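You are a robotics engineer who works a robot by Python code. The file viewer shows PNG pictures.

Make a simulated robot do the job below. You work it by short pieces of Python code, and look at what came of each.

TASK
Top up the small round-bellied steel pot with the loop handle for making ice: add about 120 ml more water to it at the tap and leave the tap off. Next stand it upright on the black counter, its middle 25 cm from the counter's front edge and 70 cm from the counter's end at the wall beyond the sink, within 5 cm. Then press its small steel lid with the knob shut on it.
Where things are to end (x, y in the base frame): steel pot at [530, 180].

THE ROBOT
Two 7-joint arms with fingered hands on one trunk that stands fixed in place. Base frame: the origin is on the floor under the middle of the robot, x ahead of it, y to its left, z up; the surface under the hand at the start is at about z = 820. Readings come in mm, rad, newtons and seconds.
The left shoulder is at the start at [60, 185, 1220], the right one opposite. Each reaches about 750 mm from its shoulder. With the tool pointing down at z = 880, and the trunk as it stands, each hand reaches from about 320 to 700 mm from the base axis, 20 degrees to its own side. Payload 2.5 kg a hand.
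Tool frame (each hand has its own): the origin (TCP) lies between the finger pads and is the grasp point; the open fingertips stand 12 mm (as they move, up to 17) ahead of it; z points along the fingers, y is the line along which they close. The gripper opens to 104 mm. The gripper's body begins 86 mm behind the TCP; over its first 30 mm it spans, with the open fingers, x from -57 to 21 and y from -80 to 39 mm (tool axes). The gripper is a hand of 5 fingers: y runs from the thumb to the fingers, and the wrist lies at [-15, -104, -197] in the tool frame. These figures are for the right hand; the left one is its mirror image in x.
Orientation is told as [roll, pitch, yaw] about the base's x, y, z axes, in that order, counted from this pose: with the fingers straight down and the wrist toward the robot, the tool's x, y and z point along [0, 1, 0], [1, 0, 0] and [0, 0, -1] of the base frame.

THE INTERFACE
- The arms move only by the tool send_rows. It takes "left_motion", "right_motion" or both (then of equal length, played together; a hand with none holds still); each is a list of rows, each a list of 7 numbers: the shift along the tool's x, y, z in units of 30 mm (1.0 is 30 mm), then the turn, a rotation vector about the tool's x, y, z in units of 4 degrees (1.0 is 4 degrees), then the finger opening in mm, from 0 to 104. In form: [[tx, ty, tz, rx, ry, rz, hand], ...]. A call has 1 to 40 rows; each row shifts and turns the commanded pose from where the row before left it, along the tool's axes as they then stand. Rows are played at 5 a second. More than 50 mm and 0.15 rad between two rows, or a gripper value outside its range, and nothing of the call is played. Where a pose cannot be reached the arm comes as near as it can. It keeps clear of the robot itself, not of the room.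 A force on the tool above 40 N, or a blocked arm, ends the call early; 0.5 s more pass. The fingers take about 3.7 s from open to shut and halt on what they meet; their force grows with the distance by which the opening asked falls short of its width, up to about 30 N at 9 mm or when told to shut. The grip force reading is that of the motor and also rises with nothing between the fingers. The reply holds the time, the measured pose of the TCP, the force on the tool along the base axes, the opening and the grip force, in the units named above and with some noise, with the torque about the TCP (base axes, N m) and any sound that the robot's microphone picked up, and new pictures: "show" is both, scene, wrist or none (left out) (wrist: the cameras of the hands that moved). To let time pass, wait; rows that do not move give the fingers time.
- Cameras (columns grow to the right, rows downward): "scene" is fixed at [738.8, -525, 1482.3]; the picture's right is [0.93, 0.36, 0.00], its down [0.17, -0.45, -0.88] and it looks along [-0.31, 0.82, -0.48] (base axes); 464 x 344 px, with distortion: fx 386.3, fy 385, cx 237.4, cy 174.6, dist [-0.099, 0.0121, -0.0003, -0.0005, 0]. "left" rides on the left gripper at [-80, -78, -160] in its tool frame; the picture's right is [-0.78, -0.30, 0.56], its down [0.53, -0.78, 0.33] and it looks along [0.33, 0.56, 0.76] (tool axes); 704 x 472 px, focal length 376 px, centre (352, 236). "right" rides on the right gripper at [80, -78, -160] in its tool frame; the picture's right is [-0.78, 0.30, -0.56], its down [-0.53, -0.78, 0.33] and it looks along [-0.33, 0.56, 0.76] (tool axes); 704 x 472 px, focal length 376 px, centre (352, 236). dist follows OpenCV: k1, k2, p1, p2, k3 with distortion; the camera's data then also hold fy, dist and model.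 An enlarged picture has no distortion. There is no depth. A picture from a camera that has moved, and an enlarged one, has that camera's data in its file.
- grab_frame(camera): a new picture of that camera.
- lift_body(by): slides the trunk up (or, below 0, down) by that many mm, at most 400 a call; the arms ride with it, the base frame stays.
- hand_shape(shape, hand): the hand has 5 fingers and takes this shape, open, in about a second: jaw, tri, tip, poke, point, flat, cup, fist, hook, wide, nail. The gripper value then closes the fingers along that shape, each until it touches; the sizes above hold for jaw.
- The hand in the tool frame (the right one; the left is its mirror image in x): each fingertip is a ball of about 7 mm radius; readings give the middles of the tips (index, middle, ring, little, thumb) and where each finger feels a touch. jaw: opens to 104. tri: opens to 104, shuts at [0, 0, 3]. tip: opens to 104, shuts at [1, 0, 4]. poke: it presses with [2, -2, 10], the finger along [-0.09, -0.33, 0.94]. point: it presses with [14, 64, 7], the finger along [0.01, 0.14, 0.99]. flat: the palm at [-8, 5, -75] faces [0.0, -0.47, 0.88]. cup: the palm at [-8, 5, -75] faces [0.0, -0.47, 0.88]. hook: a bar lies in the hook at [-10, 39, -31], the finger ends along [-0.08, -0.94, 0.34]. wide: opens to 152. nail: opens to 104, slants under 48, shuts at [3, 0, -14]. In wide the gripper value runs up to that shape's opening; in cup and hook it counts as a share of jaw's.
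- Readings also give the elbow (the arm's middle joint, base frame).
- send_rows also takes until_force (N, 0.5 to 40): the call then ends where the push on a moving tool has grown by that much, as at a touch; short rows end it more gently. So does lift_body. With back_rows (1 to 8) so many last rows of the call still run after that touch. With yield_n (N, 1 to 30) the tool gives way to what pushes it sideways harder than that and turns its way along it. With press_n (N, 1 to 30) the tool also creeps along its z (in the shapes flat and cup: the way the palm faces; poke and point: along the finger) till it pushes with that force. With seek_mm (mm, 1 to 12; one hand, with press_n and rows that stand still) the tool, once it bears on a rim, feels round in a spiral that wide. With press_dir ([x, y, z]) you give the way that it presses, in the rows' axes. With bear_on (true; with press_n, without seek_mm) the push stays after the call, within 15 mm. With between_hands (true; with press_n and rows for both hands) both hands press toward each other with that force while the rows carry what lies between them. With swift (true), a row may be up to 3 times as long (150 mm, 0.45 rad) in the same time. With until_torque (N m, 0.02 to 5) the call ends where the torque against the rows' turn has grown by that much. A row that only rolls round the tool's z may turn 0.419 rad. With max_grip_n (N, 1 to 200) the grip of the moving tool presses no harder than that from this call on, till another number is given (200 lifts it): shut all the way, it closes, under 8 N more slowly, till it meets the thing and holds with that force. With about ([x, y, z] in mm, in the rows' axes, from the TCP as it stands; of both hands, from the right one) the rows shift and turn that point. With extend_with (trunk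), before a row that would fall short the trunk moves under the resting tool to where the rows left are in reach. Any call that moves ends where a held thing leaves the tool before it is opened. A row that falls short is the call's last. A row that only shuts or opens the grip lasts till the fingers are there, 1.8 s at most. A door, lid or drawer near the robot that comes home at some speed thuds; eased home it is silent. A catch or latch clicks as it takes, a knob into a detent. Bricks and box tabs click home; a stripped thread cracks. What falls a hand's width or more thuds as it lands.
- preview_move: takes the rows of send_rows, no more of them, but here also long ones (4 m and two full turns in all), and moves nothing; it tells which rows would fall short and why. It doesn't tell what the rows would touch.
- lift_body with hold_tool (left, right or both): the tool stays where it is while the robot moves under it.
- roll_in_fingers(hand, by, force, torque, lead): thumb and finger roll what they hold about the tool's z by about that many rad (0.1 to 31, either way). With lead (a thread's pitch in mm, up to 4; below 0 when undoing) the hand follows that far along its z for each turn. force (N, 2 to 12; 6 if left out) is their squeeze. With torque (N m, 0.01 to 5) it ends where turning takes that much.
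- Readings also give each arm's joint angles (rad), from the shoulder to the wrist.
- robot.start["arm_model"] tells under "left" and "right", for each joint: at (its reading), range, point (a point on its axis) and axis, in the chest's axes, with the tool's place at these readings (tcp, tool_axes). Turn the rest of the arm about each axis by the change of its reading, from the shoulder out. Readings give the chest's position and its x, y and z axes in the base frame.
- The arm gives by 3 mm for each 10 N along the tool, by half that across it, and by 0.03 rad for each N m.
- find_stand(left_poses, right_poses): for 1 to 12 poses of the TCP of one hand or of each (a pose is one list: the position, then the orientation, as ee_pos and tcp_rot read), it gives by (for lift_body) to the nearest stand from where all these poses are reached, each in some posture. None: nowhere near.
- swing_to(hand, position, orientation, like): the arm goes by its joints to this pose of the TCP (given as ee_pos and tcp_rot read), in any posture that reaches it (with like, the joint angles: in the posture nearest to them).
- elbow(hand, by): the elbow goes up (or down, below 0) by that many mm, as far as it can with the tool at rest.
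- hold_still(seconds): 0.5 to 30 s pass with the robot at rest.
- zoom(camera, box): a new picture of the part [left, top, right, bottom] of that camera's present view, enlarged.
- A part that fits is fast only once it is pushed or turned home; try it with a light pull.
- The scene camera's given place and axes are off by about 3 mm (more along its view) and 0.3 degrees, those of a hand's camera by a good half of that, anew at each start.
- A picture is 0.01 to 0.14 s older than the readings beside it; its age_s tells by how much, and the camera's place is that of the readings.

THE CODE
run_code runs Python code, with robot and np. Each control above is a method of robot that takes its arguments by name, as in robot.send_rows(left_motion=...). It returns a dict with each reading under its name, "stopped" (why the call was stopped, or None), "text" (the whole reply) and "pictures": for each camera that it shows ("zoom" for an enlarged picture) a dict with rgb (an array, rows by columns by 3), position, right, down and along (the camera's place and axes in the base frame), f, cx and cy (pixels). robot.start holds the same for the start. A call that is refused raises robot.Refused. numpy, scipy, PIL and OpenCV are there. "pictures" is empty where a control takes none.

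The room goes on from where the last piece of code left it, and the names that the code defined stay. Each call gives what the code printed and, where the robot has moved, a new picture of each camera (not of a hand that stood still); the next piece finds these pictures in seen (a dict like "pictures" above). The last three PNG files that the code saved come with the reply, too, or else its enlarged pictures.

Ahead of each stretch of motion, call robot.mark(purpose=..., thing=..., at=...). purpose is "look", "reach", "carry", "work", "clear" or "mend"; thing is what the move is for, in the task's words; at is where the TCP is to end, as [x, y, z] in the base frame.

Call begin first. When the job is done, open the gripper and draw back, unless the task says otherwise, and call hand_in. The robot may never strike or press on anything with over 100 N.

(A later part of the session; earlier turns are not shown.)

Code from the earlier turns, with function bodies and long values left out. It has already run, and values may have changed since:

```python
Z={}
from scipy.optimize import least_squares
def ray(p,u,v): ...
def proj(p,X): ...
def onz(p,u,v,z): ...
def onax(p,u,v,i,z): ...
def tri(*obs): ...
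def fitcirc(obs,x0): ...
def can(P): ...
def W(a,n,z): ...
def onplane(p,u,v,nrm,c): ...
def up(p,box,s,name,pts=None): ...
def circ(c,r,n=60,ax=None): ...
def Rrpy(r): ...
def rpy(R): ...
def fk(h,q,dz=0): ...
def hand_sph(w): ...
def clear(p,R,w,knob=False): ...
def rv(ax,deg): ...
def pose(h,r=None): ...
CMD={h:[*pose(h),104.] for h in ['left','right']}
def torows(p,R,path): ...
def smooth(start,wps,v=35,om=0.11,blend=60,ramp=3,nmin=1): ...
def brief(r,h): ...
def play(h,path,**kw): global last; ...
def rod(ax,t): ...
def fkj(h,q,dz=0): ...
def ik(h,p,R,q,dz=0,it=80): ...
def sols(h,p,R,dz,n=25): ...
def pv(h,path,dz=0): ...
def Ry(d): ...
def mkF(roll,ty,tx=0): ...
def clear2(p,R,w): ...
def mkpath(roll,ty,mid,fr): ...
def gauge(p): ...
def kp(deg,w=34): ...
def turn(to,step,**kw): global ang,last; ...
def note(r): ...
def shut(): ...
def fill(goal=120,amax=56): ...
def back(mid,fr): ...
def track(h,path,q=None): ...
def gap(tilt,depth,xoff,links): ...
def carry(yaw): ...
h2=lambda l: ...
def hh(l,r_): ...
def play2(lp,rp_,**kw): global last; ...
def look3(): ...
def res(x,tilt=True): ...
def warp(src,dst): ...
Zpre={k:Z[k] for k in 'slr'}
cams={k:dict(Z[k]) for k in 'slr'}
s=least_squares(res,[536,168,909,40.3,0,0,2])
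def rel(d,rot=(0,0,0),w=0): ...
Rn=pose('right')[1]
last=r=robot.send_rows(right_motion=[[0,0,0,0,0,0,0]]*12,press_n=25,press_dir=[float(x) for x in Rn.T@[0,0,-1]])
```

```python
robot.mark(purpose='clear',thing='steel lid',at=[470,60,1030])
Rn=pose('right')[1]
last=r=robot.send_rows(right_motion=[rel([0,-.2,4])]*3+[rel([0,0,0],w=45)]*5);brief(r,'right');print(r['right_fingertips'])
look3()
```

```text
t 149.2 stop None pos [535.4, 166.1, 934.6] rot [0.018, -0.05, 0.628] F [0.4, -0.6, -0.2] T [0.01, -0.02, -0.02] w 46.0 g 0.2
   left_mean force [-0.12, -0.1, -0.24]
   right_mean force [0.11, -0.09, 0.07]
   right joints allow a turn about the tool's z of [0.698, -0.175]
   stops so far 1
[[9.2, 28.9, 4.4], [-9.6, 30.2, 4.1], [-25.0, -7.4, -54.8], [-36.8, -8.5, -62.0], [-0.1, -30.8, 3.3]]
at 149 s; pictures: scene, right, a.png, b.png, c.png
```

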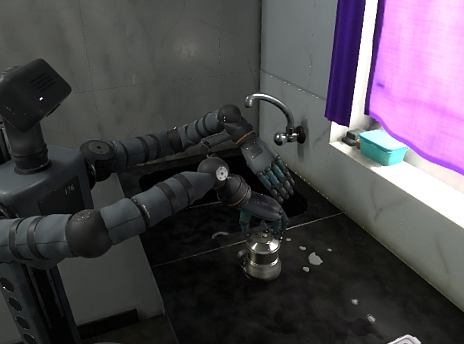

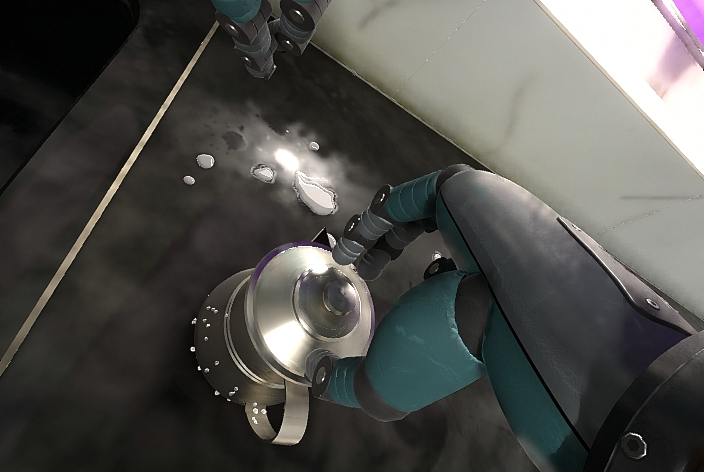

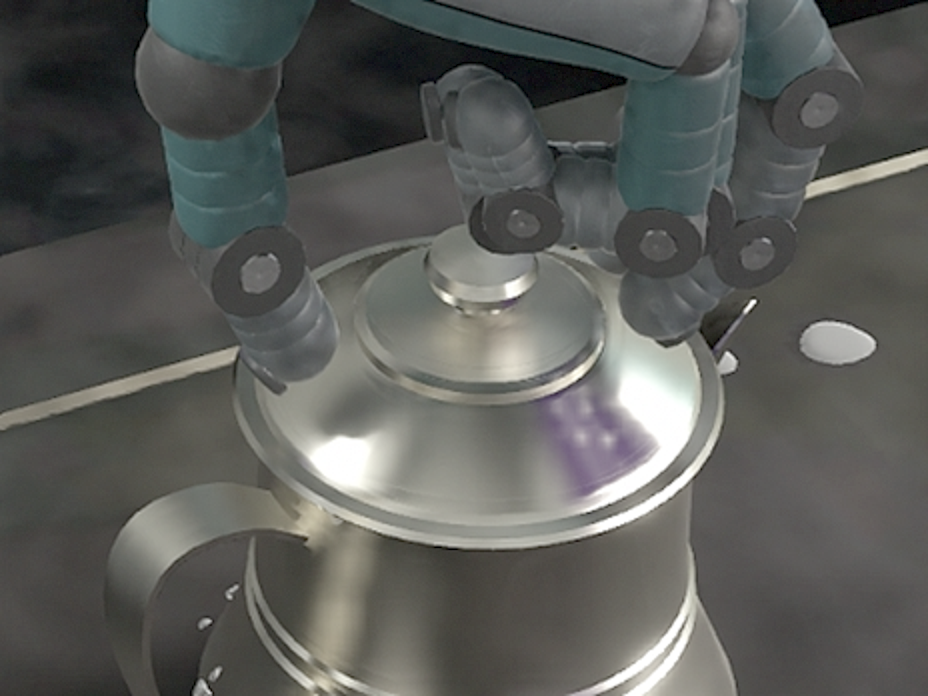

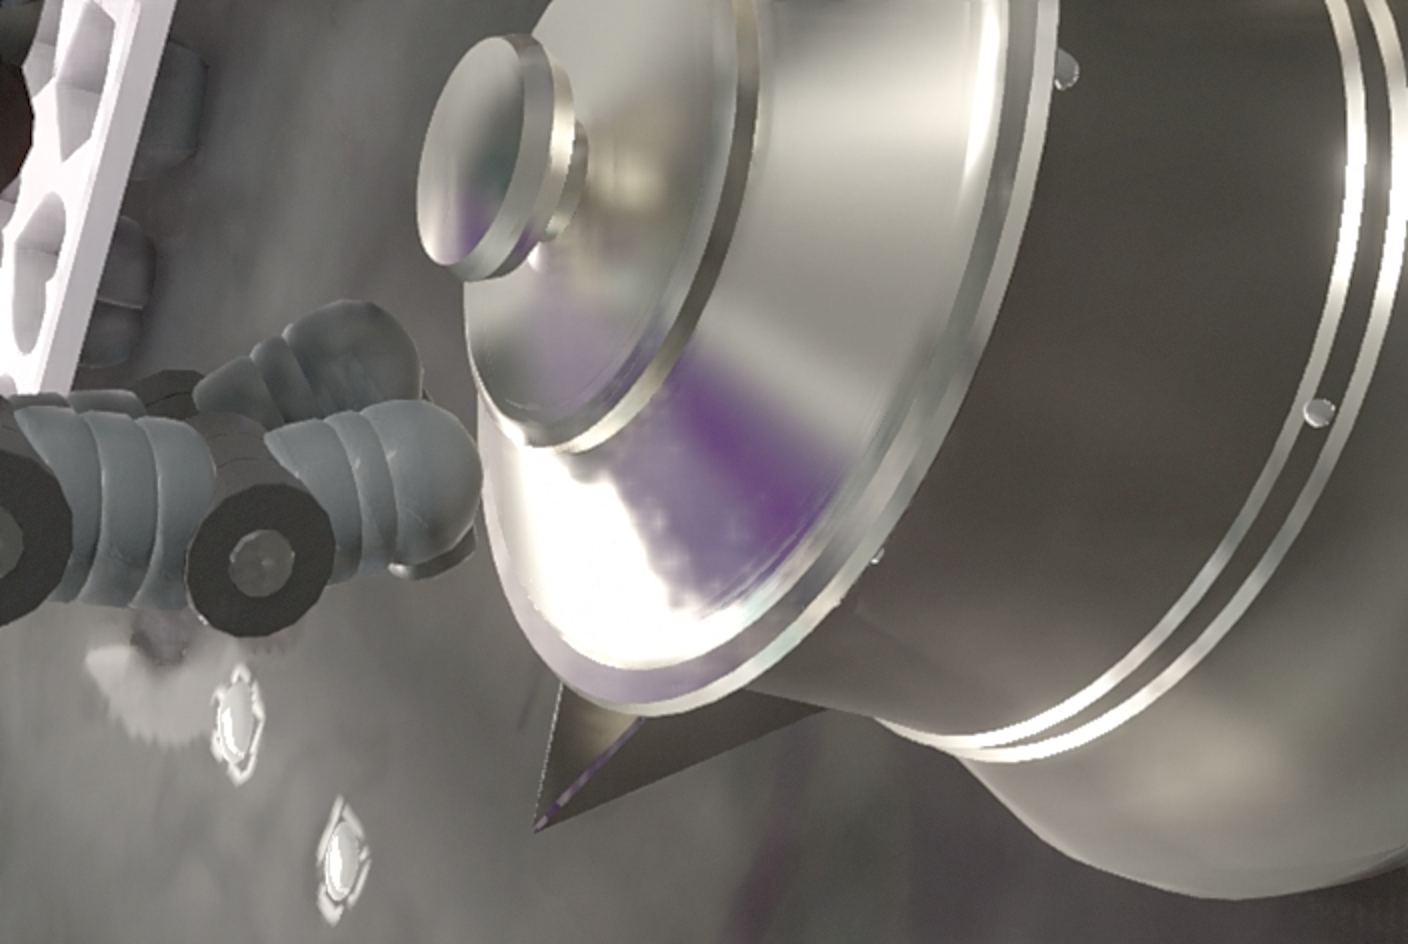

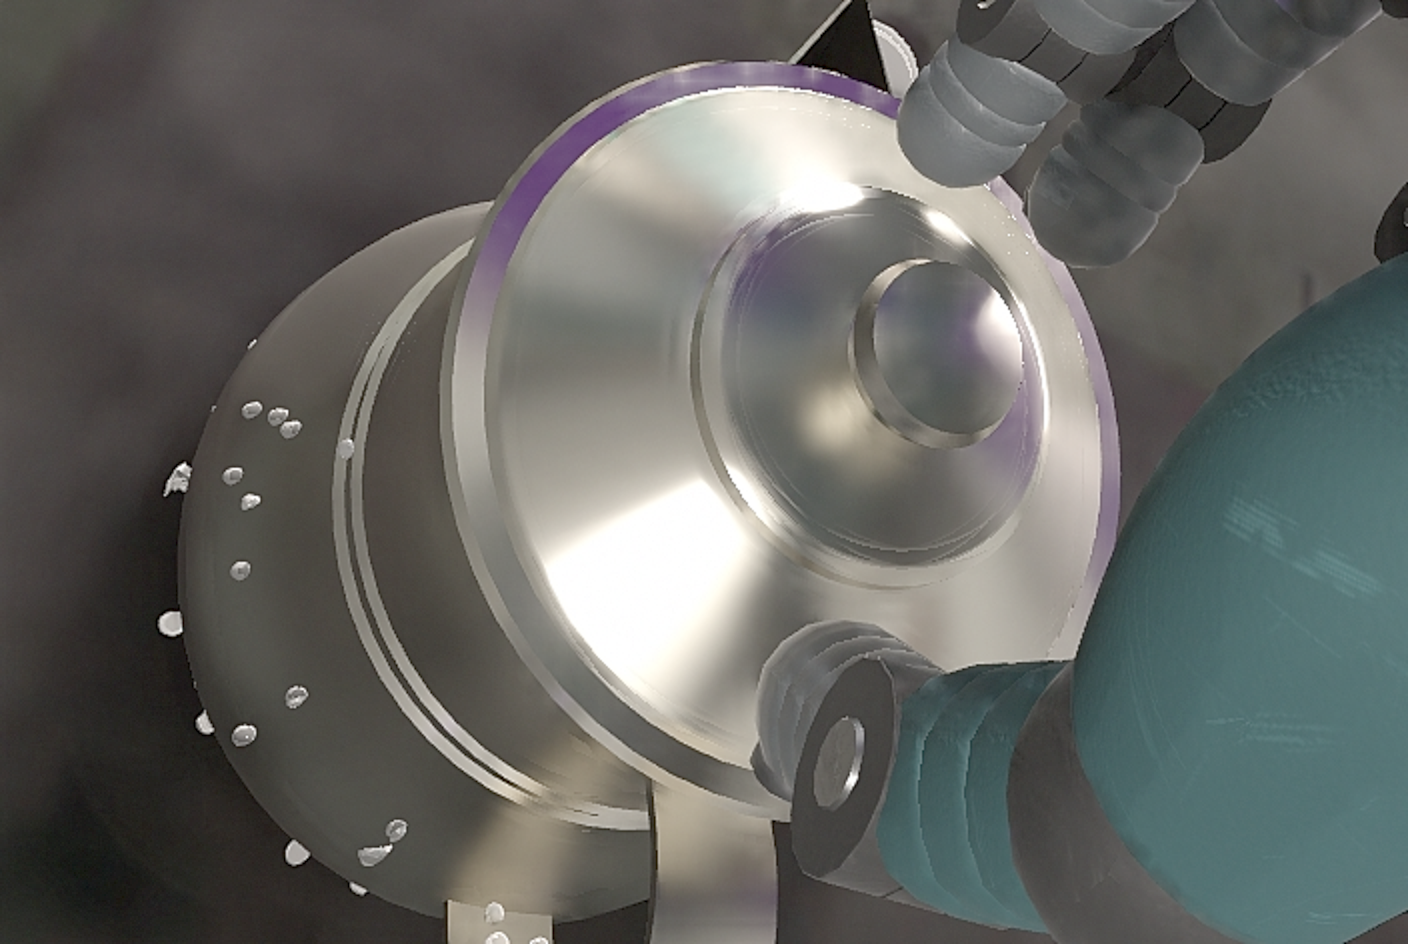

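```python
p0,Rn=pose('right');CMD['right']=[p0,Rn,45]
pth=smooth(CMD['right'],[(p0+[0,0,50],Rn,75),(np.array([470,60,1030.]),Ry(25),104)],v=28,blend=20);pv('right',pth)
r=play('right',pth)
Z['f_pot']=robot.zoom(camera='scene',box=[205,215,325,305])['pictures']['zoom']
Z['f_tap']=robot.zoom(camera='scene',box=[170,80,370,240])['pictures']['zoom']
K=tri((Z['l'],468/2,150/2),(Z['r'],948/2,347/2),(Z['s'],481/2,254/2));print(K,can(K[0])-[-440,250,0])
```

```text
every row is in reach
t 151.5 stop None pos [472.1, 59.5, 1030.5] rot [0.003, 0.004, 0.438] F [-0.5, -0.4, 0.0] T [0.0, 0.0, 0.01] w 98.1 g 0.1
   right joints allow a turn about the tool's z of [1.222, -0.524]
   stops so far 1
(array([537.6, 169.7, 935.5]), [1.5, 1.2, 1.1]) [700.145 250.137 935.5  ]
at 152 s; pictures: scene, right, 302_zoom.png, 303_zoom.png
```

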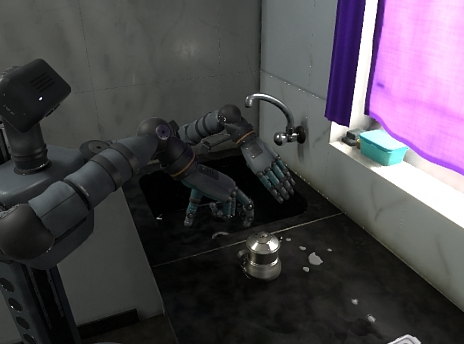

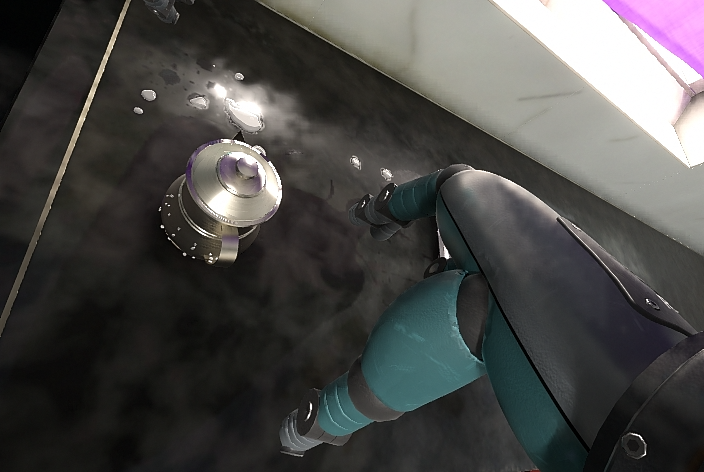

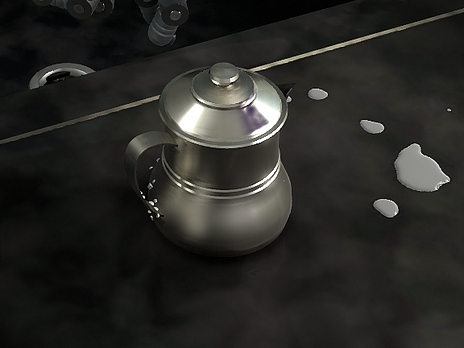

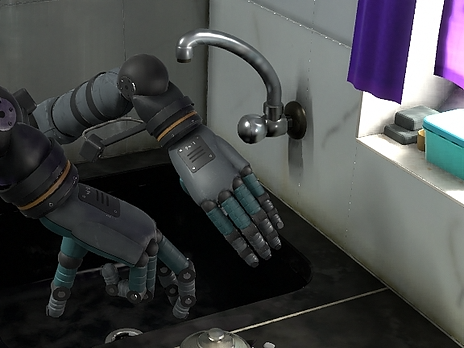

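Request:
hand_in()

```text
Handed in.
```

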